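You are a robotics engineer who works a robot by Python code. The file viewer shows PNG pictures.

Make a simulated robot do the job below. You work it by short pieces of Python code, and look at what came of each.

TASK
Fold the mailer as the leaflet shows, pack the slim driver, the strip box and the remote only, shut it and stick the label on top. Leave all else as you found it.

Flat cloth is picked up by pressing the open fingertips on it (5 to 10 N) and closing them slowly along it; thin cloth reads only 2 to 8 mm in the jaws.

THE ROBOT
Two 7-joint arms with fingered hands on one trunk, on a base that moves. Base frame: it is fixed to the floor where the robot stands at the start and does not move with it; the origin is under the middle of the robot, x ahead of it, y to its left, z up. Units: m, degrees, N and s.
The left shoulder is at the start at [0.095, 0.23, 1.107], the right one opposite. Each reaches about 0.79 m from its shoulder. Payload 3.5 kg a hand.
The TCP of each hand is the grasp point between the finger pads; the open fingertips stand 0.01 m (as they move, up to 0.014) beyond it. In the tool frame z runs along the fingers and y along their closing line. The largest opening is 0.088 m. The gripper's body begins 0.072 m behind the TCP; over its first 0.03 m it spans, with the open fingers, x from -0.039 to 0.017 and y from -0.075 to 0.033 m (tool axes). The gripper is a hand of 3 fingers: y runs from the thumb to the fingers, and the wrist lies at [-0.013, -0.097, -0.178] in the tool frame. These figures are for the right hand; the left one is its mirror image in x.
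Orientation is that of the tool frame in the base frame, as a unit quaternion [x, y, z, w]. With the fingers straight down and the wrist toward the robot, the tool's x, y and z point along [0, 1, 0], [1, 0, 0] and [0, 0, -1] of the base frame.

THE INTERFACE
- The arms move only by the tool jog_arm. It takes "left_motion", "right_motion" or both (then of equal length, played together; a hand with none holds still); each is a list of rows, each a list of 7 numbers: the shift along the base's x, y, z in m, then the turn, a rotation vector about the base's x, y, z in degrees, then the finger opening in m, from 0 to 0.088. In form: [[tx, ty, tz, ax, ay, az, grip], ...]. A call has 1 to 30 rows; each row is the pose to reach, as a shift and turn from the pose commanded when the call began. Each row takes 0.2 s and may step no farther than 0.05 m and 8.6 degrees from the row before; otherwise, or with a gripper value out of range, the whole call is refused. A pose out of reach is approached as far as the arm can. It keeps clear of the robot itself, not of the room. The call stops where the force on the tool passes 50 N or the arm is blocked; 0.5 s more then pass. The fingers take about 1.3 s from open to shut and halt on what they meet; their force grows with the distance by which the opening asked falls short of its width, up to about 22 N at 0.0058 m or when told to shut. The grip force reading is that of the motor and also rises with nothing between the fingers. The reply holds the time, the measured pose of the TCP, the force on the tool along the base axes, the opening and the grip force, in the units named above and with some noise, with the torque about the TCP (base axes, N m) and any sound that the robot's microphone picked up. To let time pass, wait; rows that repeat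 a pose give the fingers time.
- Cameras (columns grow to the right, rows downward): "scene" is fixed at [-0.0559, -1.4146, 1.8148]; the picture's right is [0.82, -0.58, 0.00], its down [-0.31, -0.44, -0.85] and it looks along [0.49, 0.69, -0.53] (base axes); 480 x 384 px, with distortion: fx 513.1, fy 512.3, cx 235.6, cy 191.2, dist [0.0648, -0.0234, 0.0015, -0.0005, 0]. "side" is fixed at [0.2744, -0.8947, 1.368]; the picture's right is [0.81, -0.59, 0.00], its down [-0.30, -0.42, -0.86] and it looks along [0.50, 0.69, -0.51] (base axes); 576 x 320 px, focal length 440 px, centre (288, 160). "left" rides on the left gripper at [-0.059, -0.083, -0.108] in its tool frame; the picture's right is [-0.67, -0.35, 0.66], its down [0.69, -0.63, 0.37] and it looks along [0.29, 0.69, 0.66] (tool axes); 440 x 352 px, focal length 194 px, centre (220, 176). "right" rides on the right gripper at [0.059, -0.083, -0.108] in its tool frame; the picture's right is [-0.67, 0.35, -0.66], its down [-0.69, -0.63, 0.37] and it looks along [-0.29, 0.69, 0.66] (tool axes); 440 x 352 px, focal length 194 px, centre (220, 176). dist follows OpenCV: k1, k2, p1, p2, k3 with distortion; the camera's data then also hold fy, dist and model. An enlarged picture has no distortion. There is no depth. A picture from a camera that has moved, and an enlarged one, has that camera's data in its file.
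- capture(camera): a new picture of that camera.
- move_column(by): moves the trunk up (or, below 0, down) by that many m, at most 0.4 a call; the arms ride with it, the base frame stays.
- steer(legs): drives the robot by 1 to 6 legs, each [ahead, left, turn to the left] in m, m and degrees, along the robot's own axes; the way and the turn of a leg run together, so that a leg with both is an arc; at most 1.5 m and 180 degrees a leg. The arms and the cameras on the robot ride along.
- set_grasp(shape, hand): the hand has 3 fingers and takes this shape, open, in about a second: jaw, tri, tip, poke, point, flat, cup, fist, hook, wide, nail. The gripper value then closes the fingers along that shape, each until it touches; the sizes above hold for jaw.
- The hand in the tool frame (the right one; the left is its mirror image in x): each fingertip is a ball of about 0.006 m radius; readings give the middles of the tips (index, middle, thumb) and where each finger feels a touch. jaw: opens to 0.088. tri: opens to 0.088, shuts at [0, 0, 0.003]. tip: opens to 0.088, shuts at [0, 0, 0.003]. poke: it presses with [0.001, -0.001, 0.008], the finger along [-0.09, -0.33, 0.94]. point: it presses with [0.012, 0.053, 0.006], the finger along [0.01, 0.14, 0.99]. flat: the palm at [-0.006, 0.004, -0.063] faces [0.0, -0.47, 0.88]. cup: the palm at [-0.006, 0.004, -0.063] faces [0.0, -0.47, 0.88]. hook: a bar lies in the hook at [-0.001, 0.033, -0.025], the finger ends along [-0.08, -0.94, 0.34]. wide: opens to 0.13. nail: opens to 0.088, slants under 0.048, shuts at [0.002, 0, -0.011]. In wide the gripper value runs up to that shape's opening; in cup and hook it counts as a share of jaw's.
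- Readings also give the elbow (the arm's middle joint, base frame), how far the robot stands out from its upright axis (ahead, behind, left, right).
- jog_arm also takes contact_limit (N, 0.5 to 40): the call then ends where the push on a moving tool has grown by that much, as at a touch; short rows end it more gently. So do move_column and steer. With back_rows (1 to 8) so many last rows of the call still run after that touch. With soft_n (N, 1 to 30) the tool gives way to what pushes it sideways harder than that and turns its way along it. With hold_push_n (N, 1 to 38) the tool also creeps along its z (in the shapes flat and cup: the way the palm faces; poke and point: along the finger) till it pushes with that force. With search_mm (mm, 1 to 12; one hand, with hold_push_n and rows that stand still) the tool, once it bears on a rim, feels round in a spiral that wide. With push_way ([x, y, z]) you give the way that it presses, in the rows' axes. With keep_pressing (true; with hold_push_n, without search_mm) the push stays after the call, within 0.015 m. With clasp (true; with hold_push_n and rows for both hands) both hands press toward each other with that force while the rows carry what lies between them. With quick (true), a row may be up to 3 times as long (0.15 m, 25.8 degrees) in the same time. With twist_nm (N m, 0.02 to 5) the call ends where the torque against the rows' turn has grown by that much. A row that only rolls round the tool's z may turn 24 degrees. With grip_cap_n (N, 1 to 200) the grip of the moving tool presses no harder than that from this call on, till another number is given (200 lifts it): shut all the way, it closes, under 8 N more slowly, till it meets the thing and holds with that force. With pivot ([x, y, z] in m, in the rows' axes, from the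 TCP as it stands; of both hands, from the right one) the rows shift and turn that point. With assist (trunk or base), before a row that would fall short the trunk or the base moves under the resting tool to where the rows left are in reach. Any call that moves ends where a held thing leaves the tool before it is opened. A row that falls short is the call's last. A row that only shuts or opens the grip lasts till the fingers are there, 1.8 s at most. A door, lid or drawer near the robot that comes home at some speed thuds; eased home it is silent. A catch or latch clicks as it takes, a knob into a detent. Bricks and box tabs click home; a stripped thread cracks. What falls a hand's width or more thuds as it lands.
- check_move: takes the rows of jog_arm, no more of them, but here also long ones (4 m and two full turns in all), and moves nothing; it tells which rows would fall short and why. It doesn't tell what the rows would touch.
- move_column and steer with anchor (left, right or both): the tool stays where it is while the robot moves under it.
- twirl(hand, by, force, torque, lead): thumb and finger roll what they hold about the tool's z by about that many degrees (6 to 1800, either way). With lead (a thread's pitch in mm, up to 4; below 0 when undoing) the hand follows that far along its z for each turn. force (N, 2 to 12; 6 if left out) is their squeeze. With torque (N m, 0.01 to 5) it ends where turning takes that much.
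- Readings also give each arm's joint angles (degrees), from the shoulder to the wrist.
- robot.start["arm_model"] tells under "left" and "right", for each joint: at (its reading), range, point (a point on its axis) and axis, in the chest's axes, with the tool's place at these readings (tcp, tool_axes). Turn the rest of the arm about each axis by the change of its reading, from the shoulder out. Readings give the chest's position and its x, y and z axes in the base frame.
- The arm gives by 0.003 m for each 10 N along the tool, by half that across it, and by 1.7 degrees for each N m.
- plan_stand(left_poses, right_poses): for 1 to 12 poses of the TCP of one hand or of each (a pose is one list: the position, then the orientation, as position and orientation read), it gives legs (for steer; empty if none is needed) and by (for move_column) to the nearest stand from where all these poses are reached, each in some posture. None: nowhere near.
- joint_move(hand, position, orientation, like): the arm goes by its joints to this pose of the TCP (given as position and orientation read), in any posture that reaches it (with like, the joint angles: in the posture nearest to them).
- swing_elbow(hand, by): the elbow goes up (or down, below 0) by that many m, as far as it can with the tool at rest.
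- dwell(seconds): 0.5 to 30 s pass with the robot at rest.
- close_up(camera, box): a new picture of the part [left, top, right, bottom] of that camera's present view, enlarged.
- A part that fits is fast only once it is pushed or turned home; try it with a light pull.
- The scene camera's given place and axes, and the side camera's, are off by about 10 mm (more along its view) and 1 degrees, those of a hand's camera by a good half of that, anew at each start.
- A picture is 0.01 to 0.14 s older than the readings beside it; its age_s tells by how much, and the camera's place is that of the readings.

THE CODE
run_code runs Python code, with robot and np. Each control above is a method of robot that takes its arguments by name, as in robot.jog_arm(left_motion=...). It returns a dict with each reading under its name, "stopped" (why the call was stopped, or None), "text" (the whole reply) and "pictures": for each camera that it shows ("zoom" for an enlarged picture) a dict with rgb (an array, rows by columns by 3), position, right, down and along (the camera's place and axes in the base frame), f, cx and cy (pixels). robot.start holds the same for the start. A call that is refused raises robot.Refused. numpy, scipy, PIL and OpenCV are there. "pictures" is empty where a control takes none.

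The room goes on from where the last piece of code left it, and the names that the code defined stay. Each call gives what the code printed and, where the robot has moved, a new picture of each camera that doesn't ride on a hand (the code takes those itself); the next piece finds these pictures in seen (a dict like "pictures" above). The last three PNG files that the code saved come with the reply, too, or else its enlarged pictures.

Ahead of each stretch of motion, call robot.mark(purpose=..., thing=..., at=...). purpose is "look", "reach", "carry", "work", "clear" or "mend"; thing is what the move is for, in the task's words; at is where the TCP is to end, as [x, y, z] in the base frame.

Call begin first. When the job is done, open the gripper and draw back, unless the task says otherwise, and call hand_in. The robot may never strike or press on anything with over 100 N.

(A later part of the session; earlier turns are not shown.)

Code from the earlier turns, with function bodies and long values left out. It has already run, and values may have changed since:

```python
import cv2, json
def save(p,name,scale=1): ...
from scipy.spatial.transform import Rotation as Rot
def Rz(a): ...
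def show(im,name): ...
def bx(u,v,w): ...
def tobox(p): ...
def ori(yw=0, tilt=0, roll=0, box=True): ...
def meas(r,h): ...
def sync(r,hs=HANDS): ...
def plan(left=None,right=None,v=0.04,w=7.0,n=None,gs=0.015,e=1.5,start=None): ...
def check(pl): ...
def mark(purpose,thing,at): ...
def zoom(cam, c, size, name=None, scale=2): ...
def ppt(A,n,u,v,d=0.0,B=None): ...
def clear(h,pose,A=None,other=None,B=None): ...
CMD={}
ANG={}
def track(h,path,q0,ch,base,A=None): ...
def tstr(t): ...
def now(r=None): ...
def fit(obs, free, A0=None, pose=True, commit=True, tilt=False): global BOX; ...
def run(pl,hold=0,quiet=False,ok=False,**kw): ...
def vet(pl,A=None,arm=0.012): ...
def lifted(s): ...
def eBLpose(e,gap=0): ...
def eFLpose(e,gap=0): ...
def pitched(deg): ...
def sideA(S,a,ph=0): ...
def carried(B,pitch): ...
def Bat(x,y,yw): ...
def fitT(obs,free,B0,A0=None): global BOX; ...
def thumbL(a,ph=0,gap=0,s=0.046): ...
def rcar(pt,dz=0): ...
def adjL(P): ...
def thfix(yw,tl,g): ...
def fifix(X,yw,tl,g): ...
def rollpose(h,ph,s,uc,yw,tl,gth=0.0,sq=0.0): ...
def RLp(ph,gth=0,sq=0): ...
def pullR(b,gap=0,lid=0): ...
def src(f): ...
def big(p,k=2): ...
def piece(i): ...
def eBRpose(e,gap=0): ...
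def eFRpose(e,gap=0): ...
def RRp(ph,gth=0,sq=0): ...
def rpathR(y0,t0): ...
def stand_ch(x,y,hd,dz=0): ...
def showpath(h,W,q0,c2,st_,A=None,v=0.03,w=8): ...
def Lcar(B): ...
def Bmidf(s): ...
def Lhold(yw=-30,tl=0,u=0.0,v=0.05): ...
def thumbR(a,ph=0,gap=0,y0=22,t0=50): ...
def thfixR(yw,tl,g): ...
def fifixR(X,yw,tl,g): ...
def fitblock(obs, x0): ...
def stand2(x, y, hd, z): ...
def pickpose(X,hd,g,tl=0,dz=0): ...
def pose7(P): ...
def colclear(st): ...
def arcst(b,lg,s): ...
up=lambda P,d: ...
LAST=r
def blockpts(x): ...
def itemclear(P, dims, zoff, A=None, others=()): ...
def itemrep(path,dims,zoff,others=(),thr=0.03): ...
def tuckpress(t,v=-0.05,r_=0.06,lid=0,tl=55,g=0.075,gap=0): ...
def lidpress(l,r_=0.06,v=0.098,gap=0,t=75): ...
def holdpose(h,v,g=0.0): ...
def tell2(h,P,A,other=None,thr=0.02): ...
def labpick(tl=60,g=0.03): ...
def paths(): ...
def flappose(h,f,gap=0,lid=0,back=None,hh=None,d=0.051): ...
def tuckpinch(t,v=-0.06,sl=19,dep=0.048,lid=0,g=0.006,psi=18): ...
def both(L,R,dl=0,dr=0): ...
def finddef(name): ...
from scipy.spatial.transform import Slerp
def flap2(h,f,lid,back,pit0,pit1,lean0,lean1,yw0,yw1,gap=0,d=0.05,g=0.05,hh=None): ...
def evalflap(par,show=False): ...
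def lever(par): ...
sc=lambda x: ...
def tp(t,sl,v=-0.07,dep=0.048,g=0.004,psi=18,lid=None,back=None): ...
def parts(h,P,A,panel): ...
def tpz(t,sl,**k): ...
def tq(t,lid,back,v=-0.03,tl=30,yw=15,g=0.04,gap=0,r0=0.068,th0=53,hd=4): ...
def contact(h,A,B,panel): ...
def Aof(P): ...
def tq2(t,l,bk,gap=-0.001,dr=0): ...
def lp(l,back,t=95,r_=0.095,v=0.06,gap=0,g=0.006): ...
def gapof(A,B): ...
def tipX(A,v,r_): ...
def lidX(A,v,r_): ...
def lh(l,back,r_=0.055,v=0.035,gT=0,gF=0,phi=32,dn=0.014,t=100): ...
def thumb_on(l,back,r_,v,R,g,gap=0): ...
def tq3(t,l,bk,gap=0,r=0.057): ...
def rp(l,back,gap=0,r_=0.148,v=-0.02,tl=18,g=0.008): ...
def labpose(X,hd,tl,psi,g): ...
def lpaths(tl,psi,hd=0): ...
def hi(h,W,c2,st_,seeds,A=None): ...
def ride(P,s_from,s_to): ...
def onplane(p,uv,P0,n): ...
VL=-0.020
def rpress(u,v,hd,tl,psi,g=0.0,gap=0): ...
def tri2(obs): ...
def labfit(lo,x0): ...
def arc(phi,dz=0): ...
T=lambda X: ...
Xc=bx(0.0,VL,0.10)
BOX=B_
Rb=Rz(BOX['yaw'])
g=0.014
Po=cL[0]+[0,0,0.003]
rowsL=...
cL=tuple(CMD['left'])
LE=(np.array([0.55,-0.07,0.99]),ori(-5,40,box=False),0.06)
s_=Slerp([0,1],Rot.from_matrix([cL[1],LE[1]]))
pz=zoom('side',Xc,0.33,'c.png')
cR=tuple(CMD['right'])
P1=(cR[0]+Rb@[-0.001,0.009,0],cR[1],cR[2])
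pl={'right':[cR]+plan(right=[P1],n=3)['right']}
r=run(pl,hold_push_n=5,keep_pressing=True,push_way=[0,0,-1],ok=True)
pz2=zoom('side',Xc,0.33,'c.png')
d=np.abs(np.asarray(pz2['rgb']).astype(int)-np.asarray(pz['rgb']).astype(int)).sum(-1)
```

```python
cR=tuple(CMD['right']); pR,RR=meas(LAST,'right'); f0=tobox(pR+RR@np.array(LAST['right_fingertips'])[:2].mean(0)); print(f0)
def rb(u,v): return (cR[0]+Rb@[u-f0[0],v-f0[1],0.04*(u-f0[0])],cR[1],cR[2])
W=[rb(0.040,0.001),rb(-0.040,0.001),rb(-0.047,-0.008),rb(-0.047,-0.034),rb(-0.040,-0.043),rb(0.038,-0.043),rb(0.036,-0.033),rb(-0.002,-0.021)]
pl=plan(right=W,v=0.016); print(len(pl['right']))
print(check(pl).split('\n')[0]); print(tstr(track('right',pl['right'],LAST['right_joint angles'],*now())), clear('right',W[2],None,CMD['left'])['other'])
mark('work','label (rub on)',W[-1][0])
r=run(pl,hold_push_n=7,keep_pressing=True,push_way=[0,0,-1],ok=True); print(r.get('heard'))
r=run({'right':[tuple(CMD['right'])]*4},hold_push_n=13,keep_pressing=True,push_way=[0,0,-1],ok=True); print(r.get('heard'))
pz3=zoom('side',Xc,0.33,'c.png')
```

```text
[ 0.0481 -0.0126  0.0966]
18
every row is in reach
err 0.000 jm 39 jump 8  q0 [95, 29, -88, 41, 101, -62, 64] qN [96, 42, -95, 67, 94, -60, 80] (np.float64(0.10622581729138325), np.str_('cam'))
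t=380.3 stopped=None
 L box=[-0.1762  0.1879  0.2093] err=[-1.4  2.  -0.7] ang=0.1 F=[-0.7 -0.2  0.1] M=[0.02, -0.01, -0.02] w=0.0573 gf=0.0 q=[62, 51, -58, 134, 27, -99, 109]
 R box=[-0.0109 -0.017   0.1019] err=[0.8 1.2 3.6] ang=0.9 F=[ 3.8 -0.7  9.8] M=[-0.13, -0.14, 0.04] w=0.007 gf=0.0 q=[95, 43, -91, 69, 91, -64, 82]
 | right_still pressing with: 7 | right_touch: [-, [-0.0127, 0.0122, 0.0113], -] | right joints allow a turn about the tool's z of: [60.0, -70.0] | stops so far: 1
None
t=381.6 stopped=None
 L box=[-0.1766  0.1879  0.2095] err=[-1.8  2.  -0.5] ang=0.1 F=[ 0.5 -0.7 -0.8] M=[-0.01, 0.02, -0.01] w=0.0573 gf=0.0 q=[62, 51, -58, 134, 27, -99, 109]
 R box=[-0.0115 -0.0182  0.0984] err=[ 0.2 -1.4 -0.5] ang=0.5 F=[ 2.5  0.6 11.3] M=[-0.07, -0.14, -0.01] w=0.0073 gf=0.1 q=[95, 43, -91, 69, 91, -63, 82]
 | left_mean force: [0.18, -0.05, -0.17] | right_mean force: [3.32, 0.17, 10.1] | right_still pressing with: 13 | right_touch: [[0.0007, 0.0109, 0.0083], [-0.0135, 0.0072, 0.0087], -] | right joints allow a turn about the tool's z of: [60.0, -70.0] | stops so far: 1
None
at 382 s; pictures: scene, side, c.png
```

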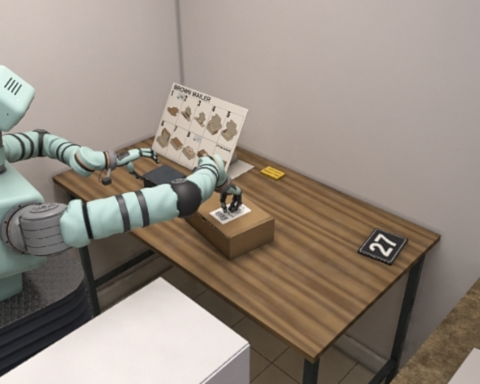

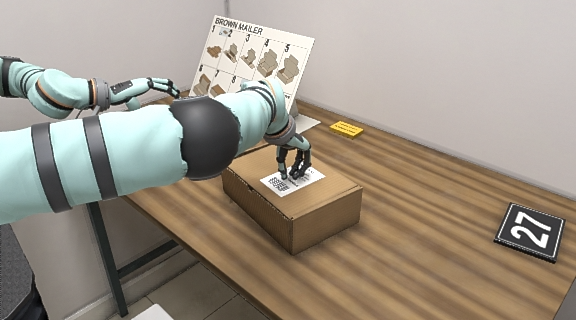

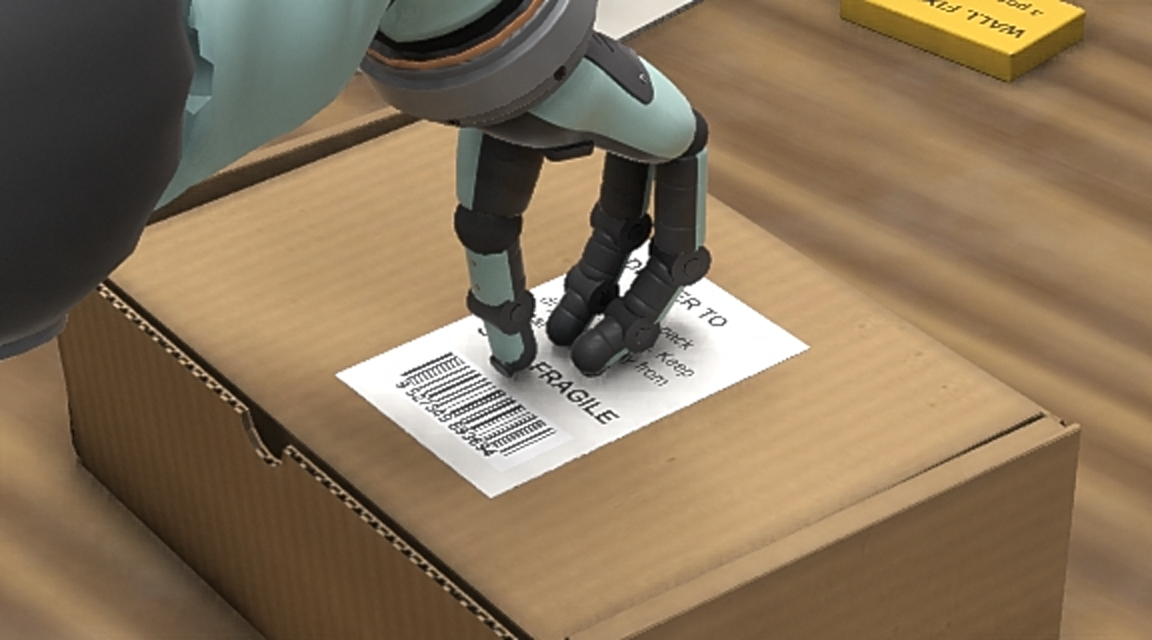

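```python
pa=zoom('side',bx(0,-0.0,0.05),0.45,'a.png'); pb=zoom('side',bx(-0.088,-0.13,0.06),0.16,'b.png'); pc=zoom('left',bx(-0.05,0.1,0.07),0.4,'c.png')
```

```text
at 382 s; pictures: a.png, b.png, c.png
```

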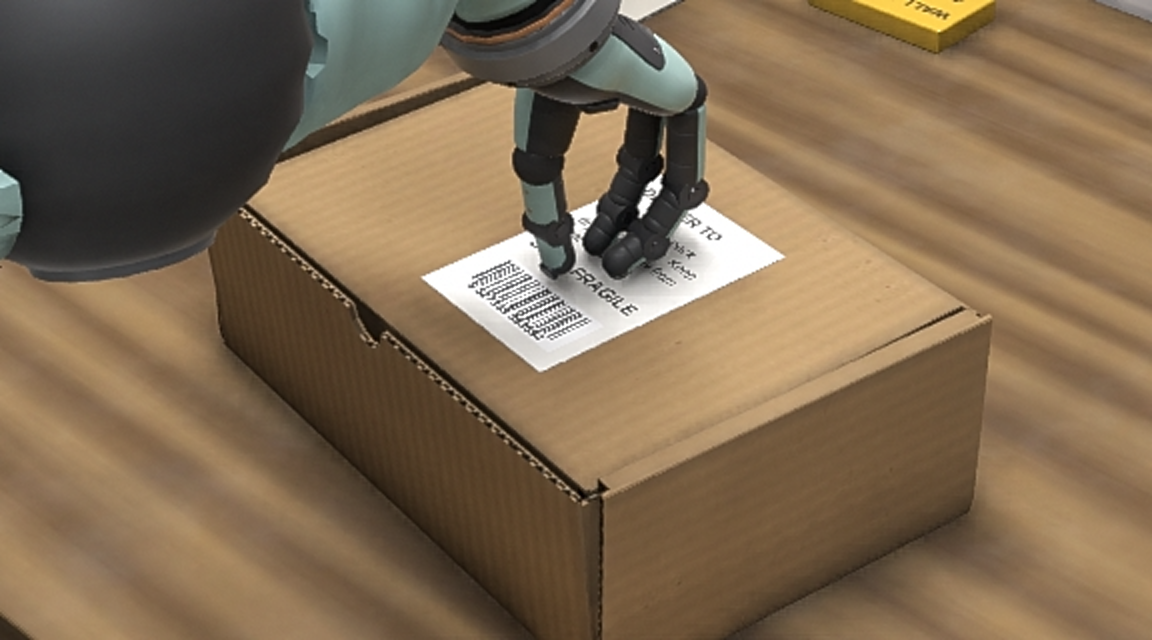

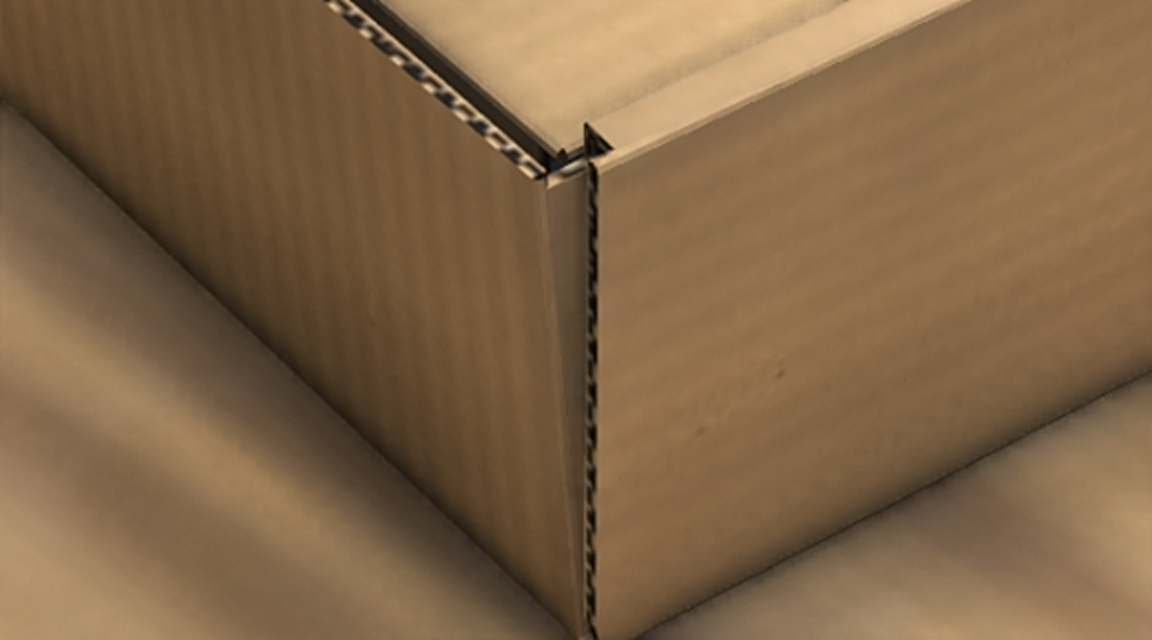

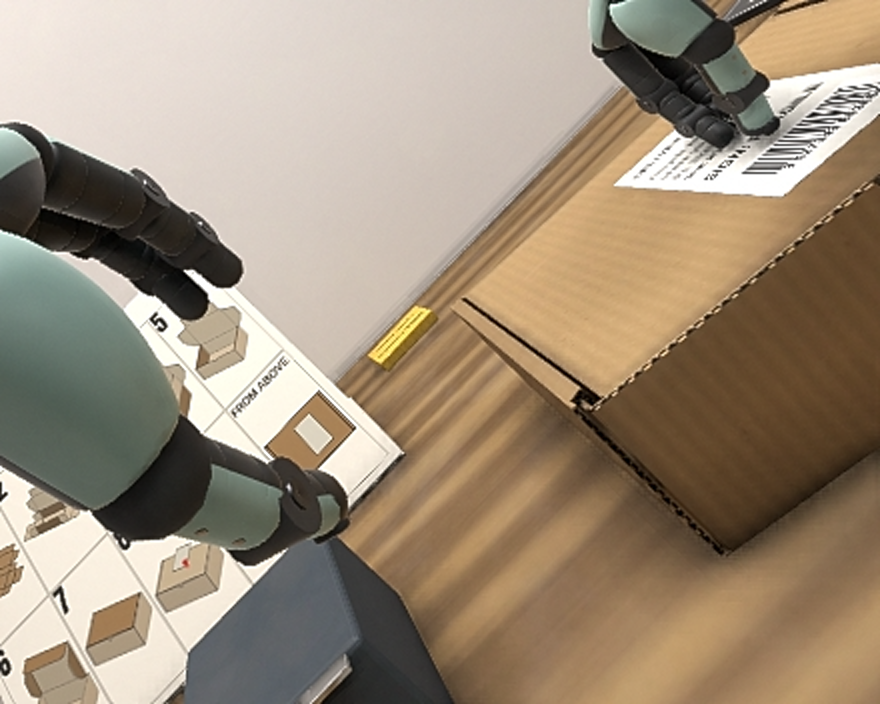

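```python
cR=tuple(CMD['right']); ch,b=now()
RE=(np.array([0.58,-0.40,1.03]),ori(5,15,box=False),0.06); s_=Slerp([0,1],Rot.from_matrix([cR[1],RE[1]]))
pl=plan(right=[(cR[0]+[0,0,0.03],cR[1],0.01),(cR[0]+[-0.025,-0.025,0.085],s_(0.35).as_matrix(),0.03),RE],v=0.038,w=6)
vet(pl,None)
mark('clear','label',RE[0])
r=run(pl); sync(r,['right'])
pa=zoom('scene',bx(0,-0.0,0.05),0.42,'a.png'); pb=zoom('side',bx(0,0,0.05),0.45,'b.png'); pc=zoom('right',bx(0,0,0.08),0.5,'c.png')
```

```text
right 8 rows: 
right err 0.000 jm 15 jump 12  q0 [96, 43, -90, 68, 94, -65, 80] qN [104, 90, -91, 129, 69, -68, 98]
every row is in reach
t=383.7 stopped=None
 L box=[-0.1747  0.187   0.2099] err=[ 0.1  1.1 -0.1] ang=0.1 F=[1.  0.  0.1] M=[0.02, -0.02, 0.0] w=0.0573 gf=0.1 q=[62, 51, -58, 134, 27, -99, 109]
 R box=[-0.1476 -0.1449  0.2459] err=[ 0.8 -0.5 -4.1] ang=0.1 F=[ 0.  -0.3  0.1] M=[0.0, -0.06, 0.01] w=0.0584 gf=0.1 q=[102, 90, -89, 130, 68, -69, 100]
 | right joints allow a turn about the tool's z of: [50.0, -30.0] | stops so far: 1
at 384 s; pictures: scene, side, a.png, b.png, c.png
```

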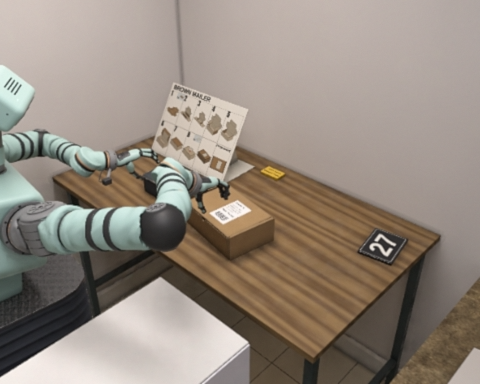

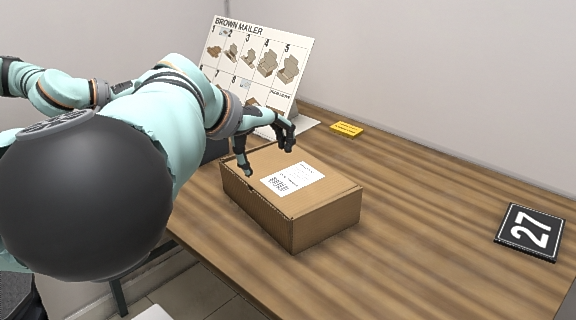

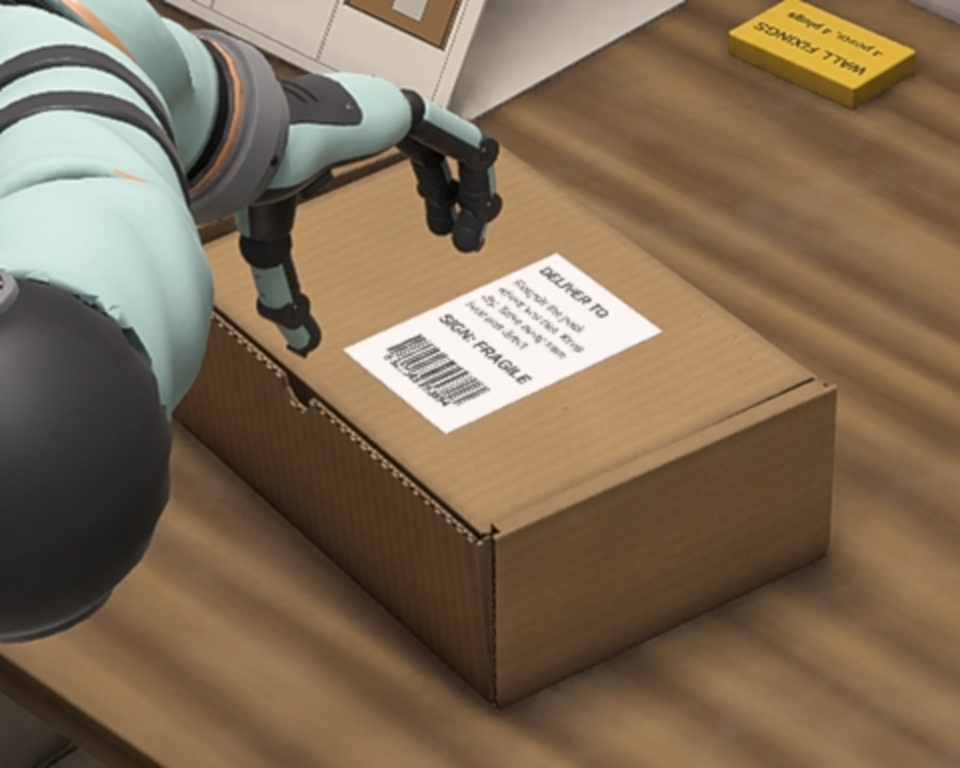

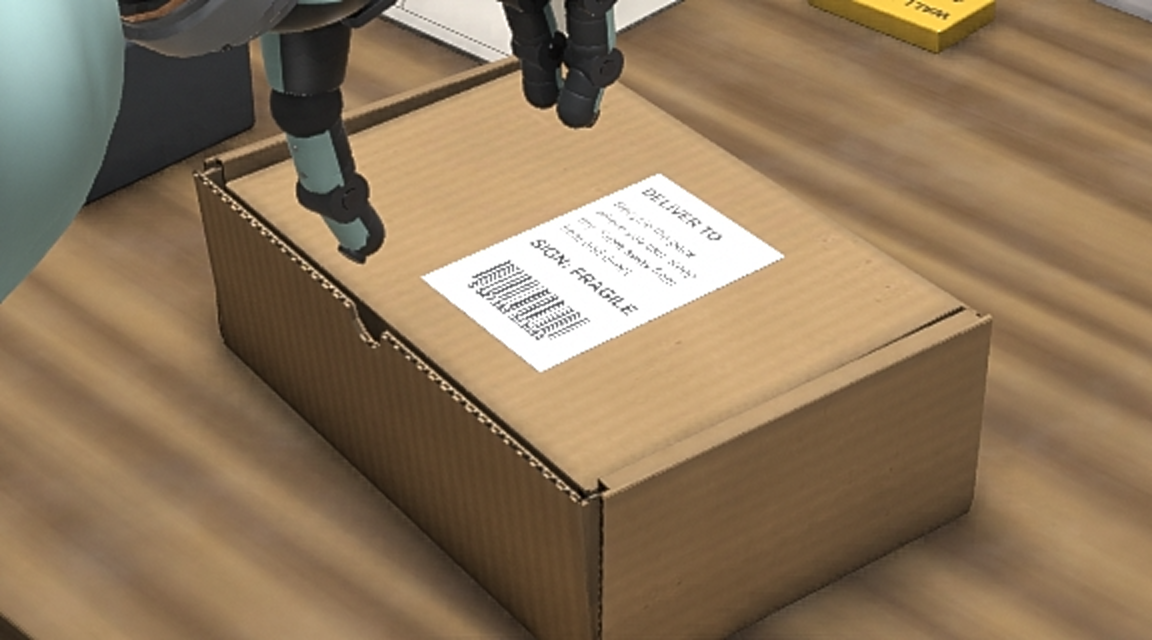

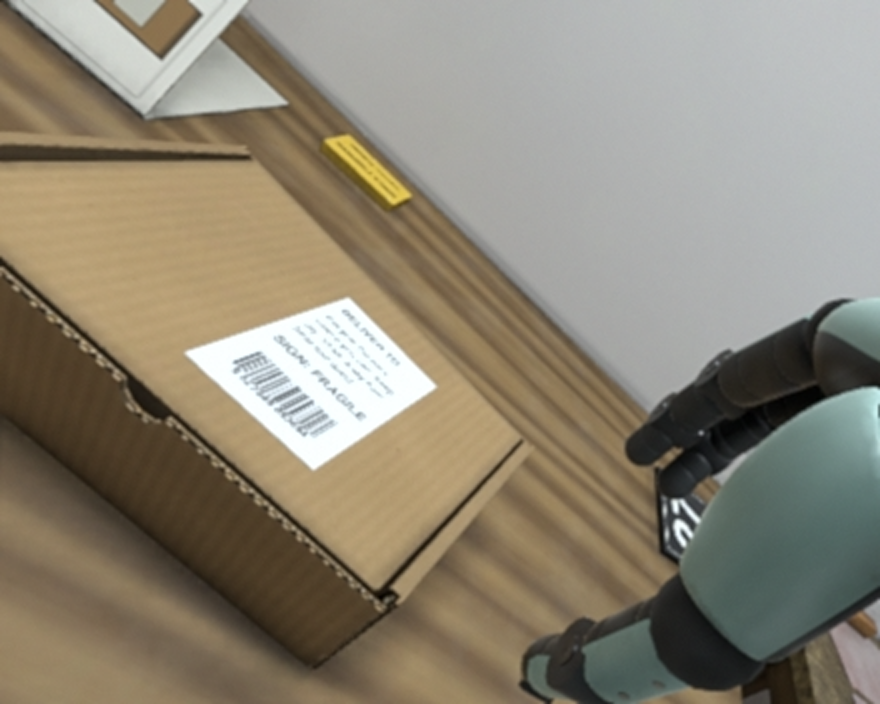

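```python
obs=[(pc,'lid',0.176,0.1225,-0.0015,(253,157)),(pc,'lid',0.176,-0.1225,-0.0015,(521,441)),(pc,'lid',0.346,-0.1225,-0.0015,(377,593)),(pb,'lid',0.346,0.1225,-0.0015,(226,184)),(pb,'lid',0.176,-0.1225,-0.0015,(963,308)),(pb,'lid',0.346,-0.1225,-0.0015,(586,491)),(pb,'oR',0.0885,-0.134,-0.0015,(970,511)),(pb,'oR',0.0885,-0.2225,0,(991,320)),(pb,'front',-0.176,0.131,0,(197,175)),(pb,'front',-0.176,-0.131,0,(585,501)),(pa,'oR',-0.0885,-0.134,-0.0015,(499,708)),(pa,'oR',0.0885,-0.134,-0.0015,(828,555))]
A_,B_=fit(obs,['back','lid','front'],A0=ANG,commit=True); Rb=Rz(BOX['yaw'])
x3,P3=labfit([(pc,'nl',(186,353)),(pc,'fl',(349,298)),(pc,'fr',(436,386)),(pc,'nr',(312,469)),(pb,'nl',(421,277)),(pb,'fl',(661,173)),(pb,'fr',(785,256)),(pb,'nr',(540,372))],[0,-0.02,0.088,0,0,0])
print('lid centre',tobox(ppt(ANG,'lid',0.2597,0,-0.0015)).round(4))
r=robot.dwell(seconds=3); print(r.get('heard'))
pb2=zoom('side',bx(0,0,0.05),0.45)
now_=robot.capture(camera='scene')['pictures']['scene']
s0=np.asarray(robot.start['pictures']['scene']['rgb']).astype('uint8'); s1=np.asarray(now_['rgb']).astype('uint8')
show(cv2.resize(np.hstack([s0,s1]),None,fx=1.6,fy=1.6,interpolation=cv2.INTER_CUBIC),'a.png'); save(pb2,'b.png')
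pl_=zoom('left',np.array([0.7,0.08,0.84]),0.6,'c.png')
```

```text
O [ 0.7255 -0.2547  0.78  ] yaw 0.7 {'back': np.float64(91.9), 'lid': np.float64(90.0), 'front': np.float64(86.4)} tilt  res mm [3.4 1.6 0.5 0.5 1.5 0.9 1.4 0.6 0.8 0.2 2.3 0.9]
centre [-0.0012 -0.0199  0.088 ] yaw,pitch,roll [ 0.1 -2.2 -0.4] res [2.3 1.  1.  1.  0.4 0.3 1.2 0.7]
{'nr': [-0.0586, -0.0585, 0.0861], 'fr': [0.0563, -0.0582, 0.0904], 'fl': [0.0562, 0.0188, 0.0899], 'nl': [-0.0587, 0.0185, 0.0856]}
lid centre [-0.0004  0.      0.0882]
None
at 387 s; pictures: scene, side, a.png, b.png, c.png
```

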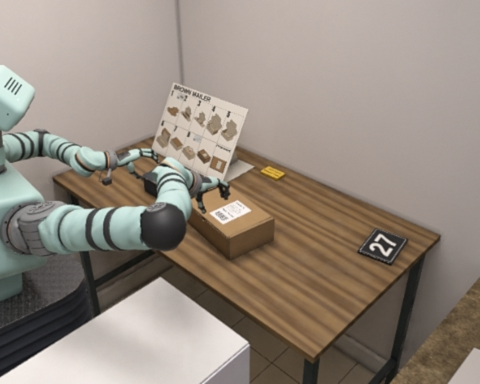

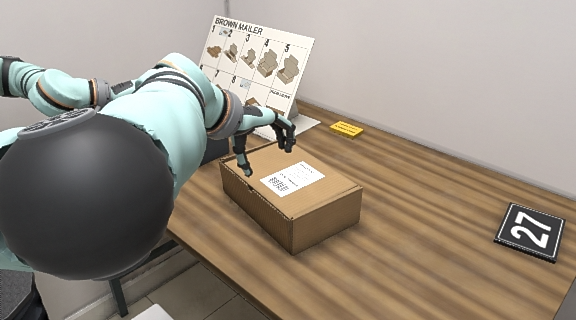

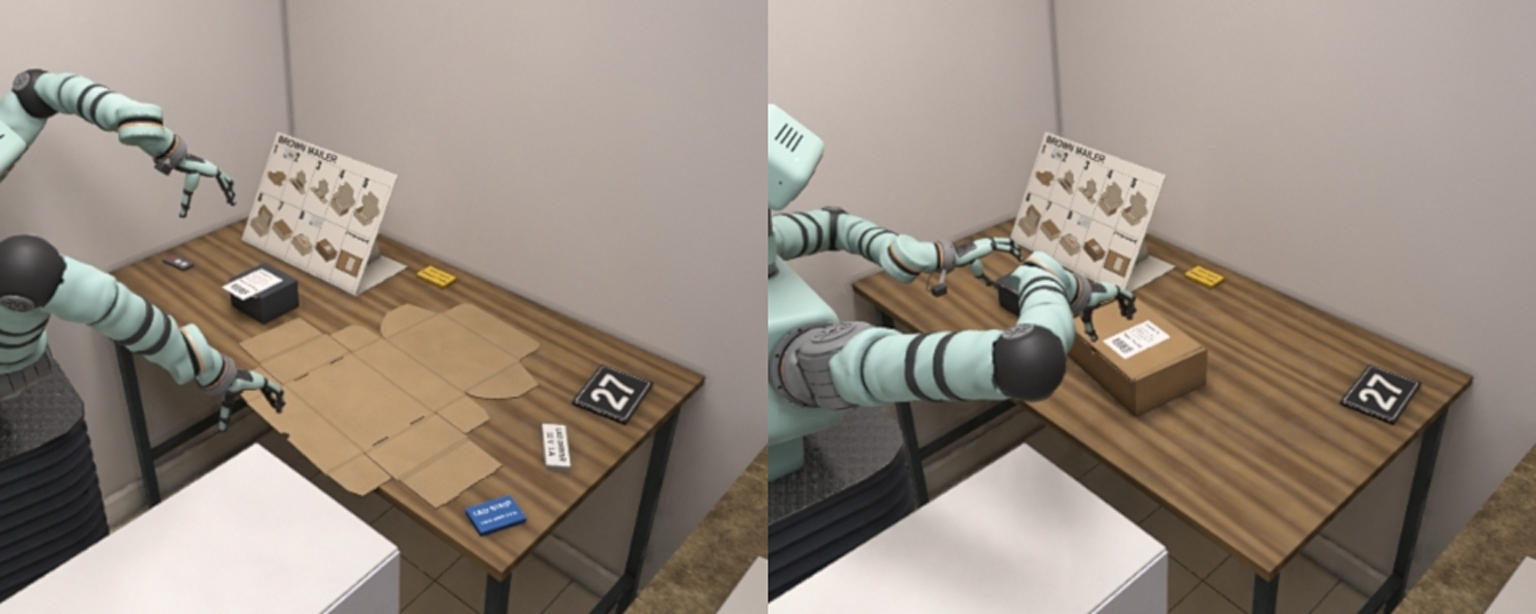

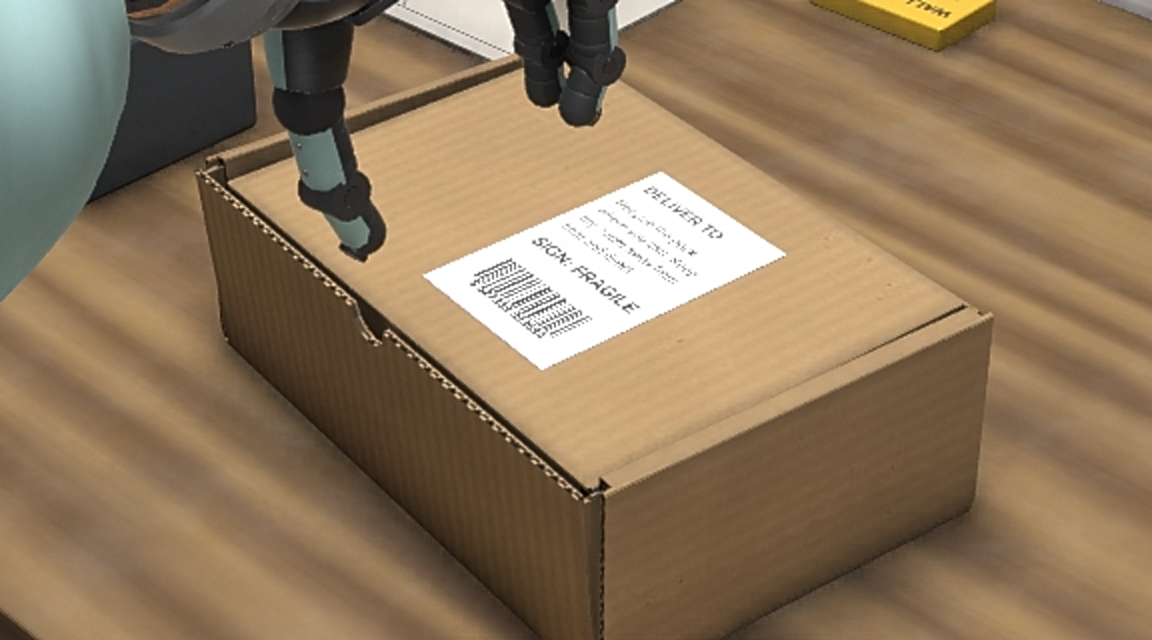

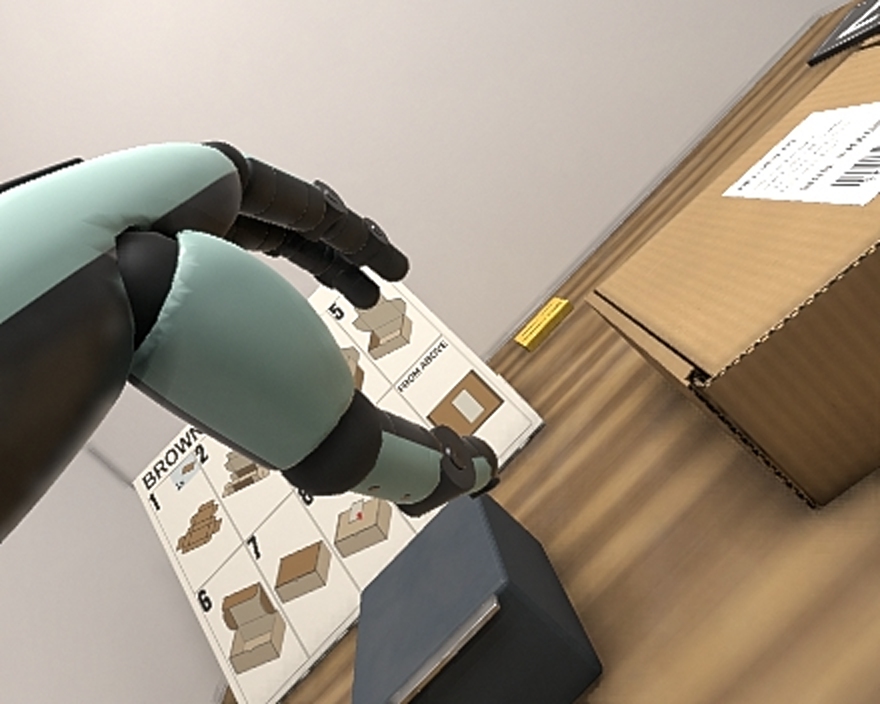

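```python
from PIL import Image
for cam in ("scene","side"):
    r = robot.capture(camera=cam)
    p = r["pictures"][cam]
    im = Image.fromarray(np.asarray(p["rgb"]).astype("uint8"))
    im = im.resize((im.width*2, im.height*2), Image.LANCZOS)
    im.save(f"final_{cam}.png")
print(r["text"][:1500])
```

```text
taken
at 387 s; pictures: final_scene.png, final_side.png
```

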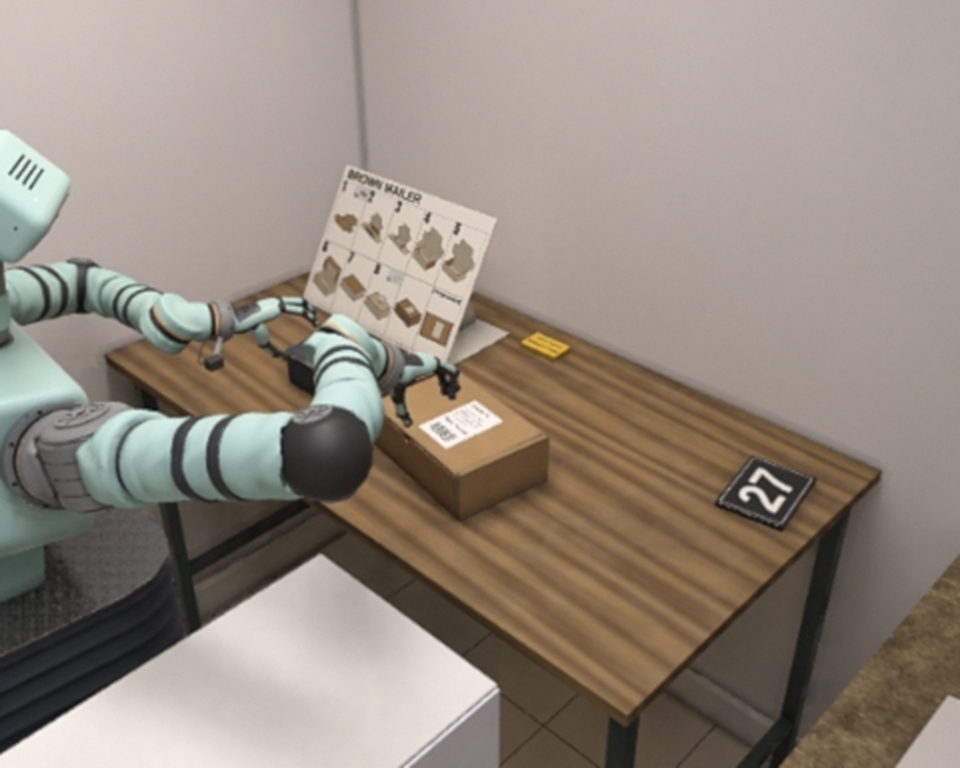

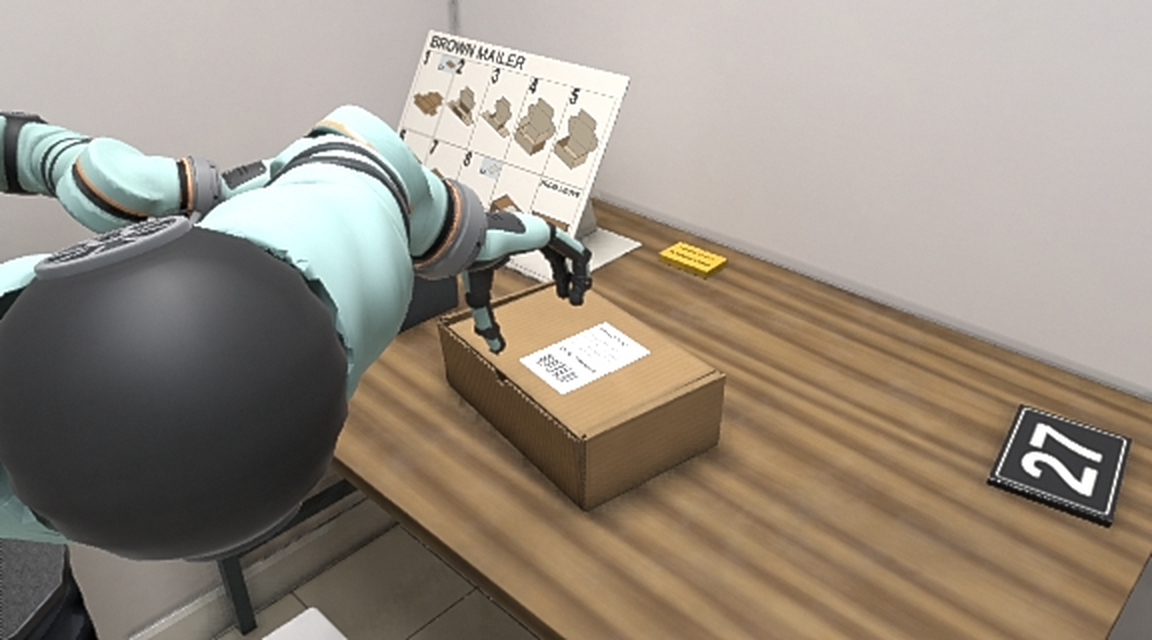

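Request:
hand_in()

```text
Handed in.
```

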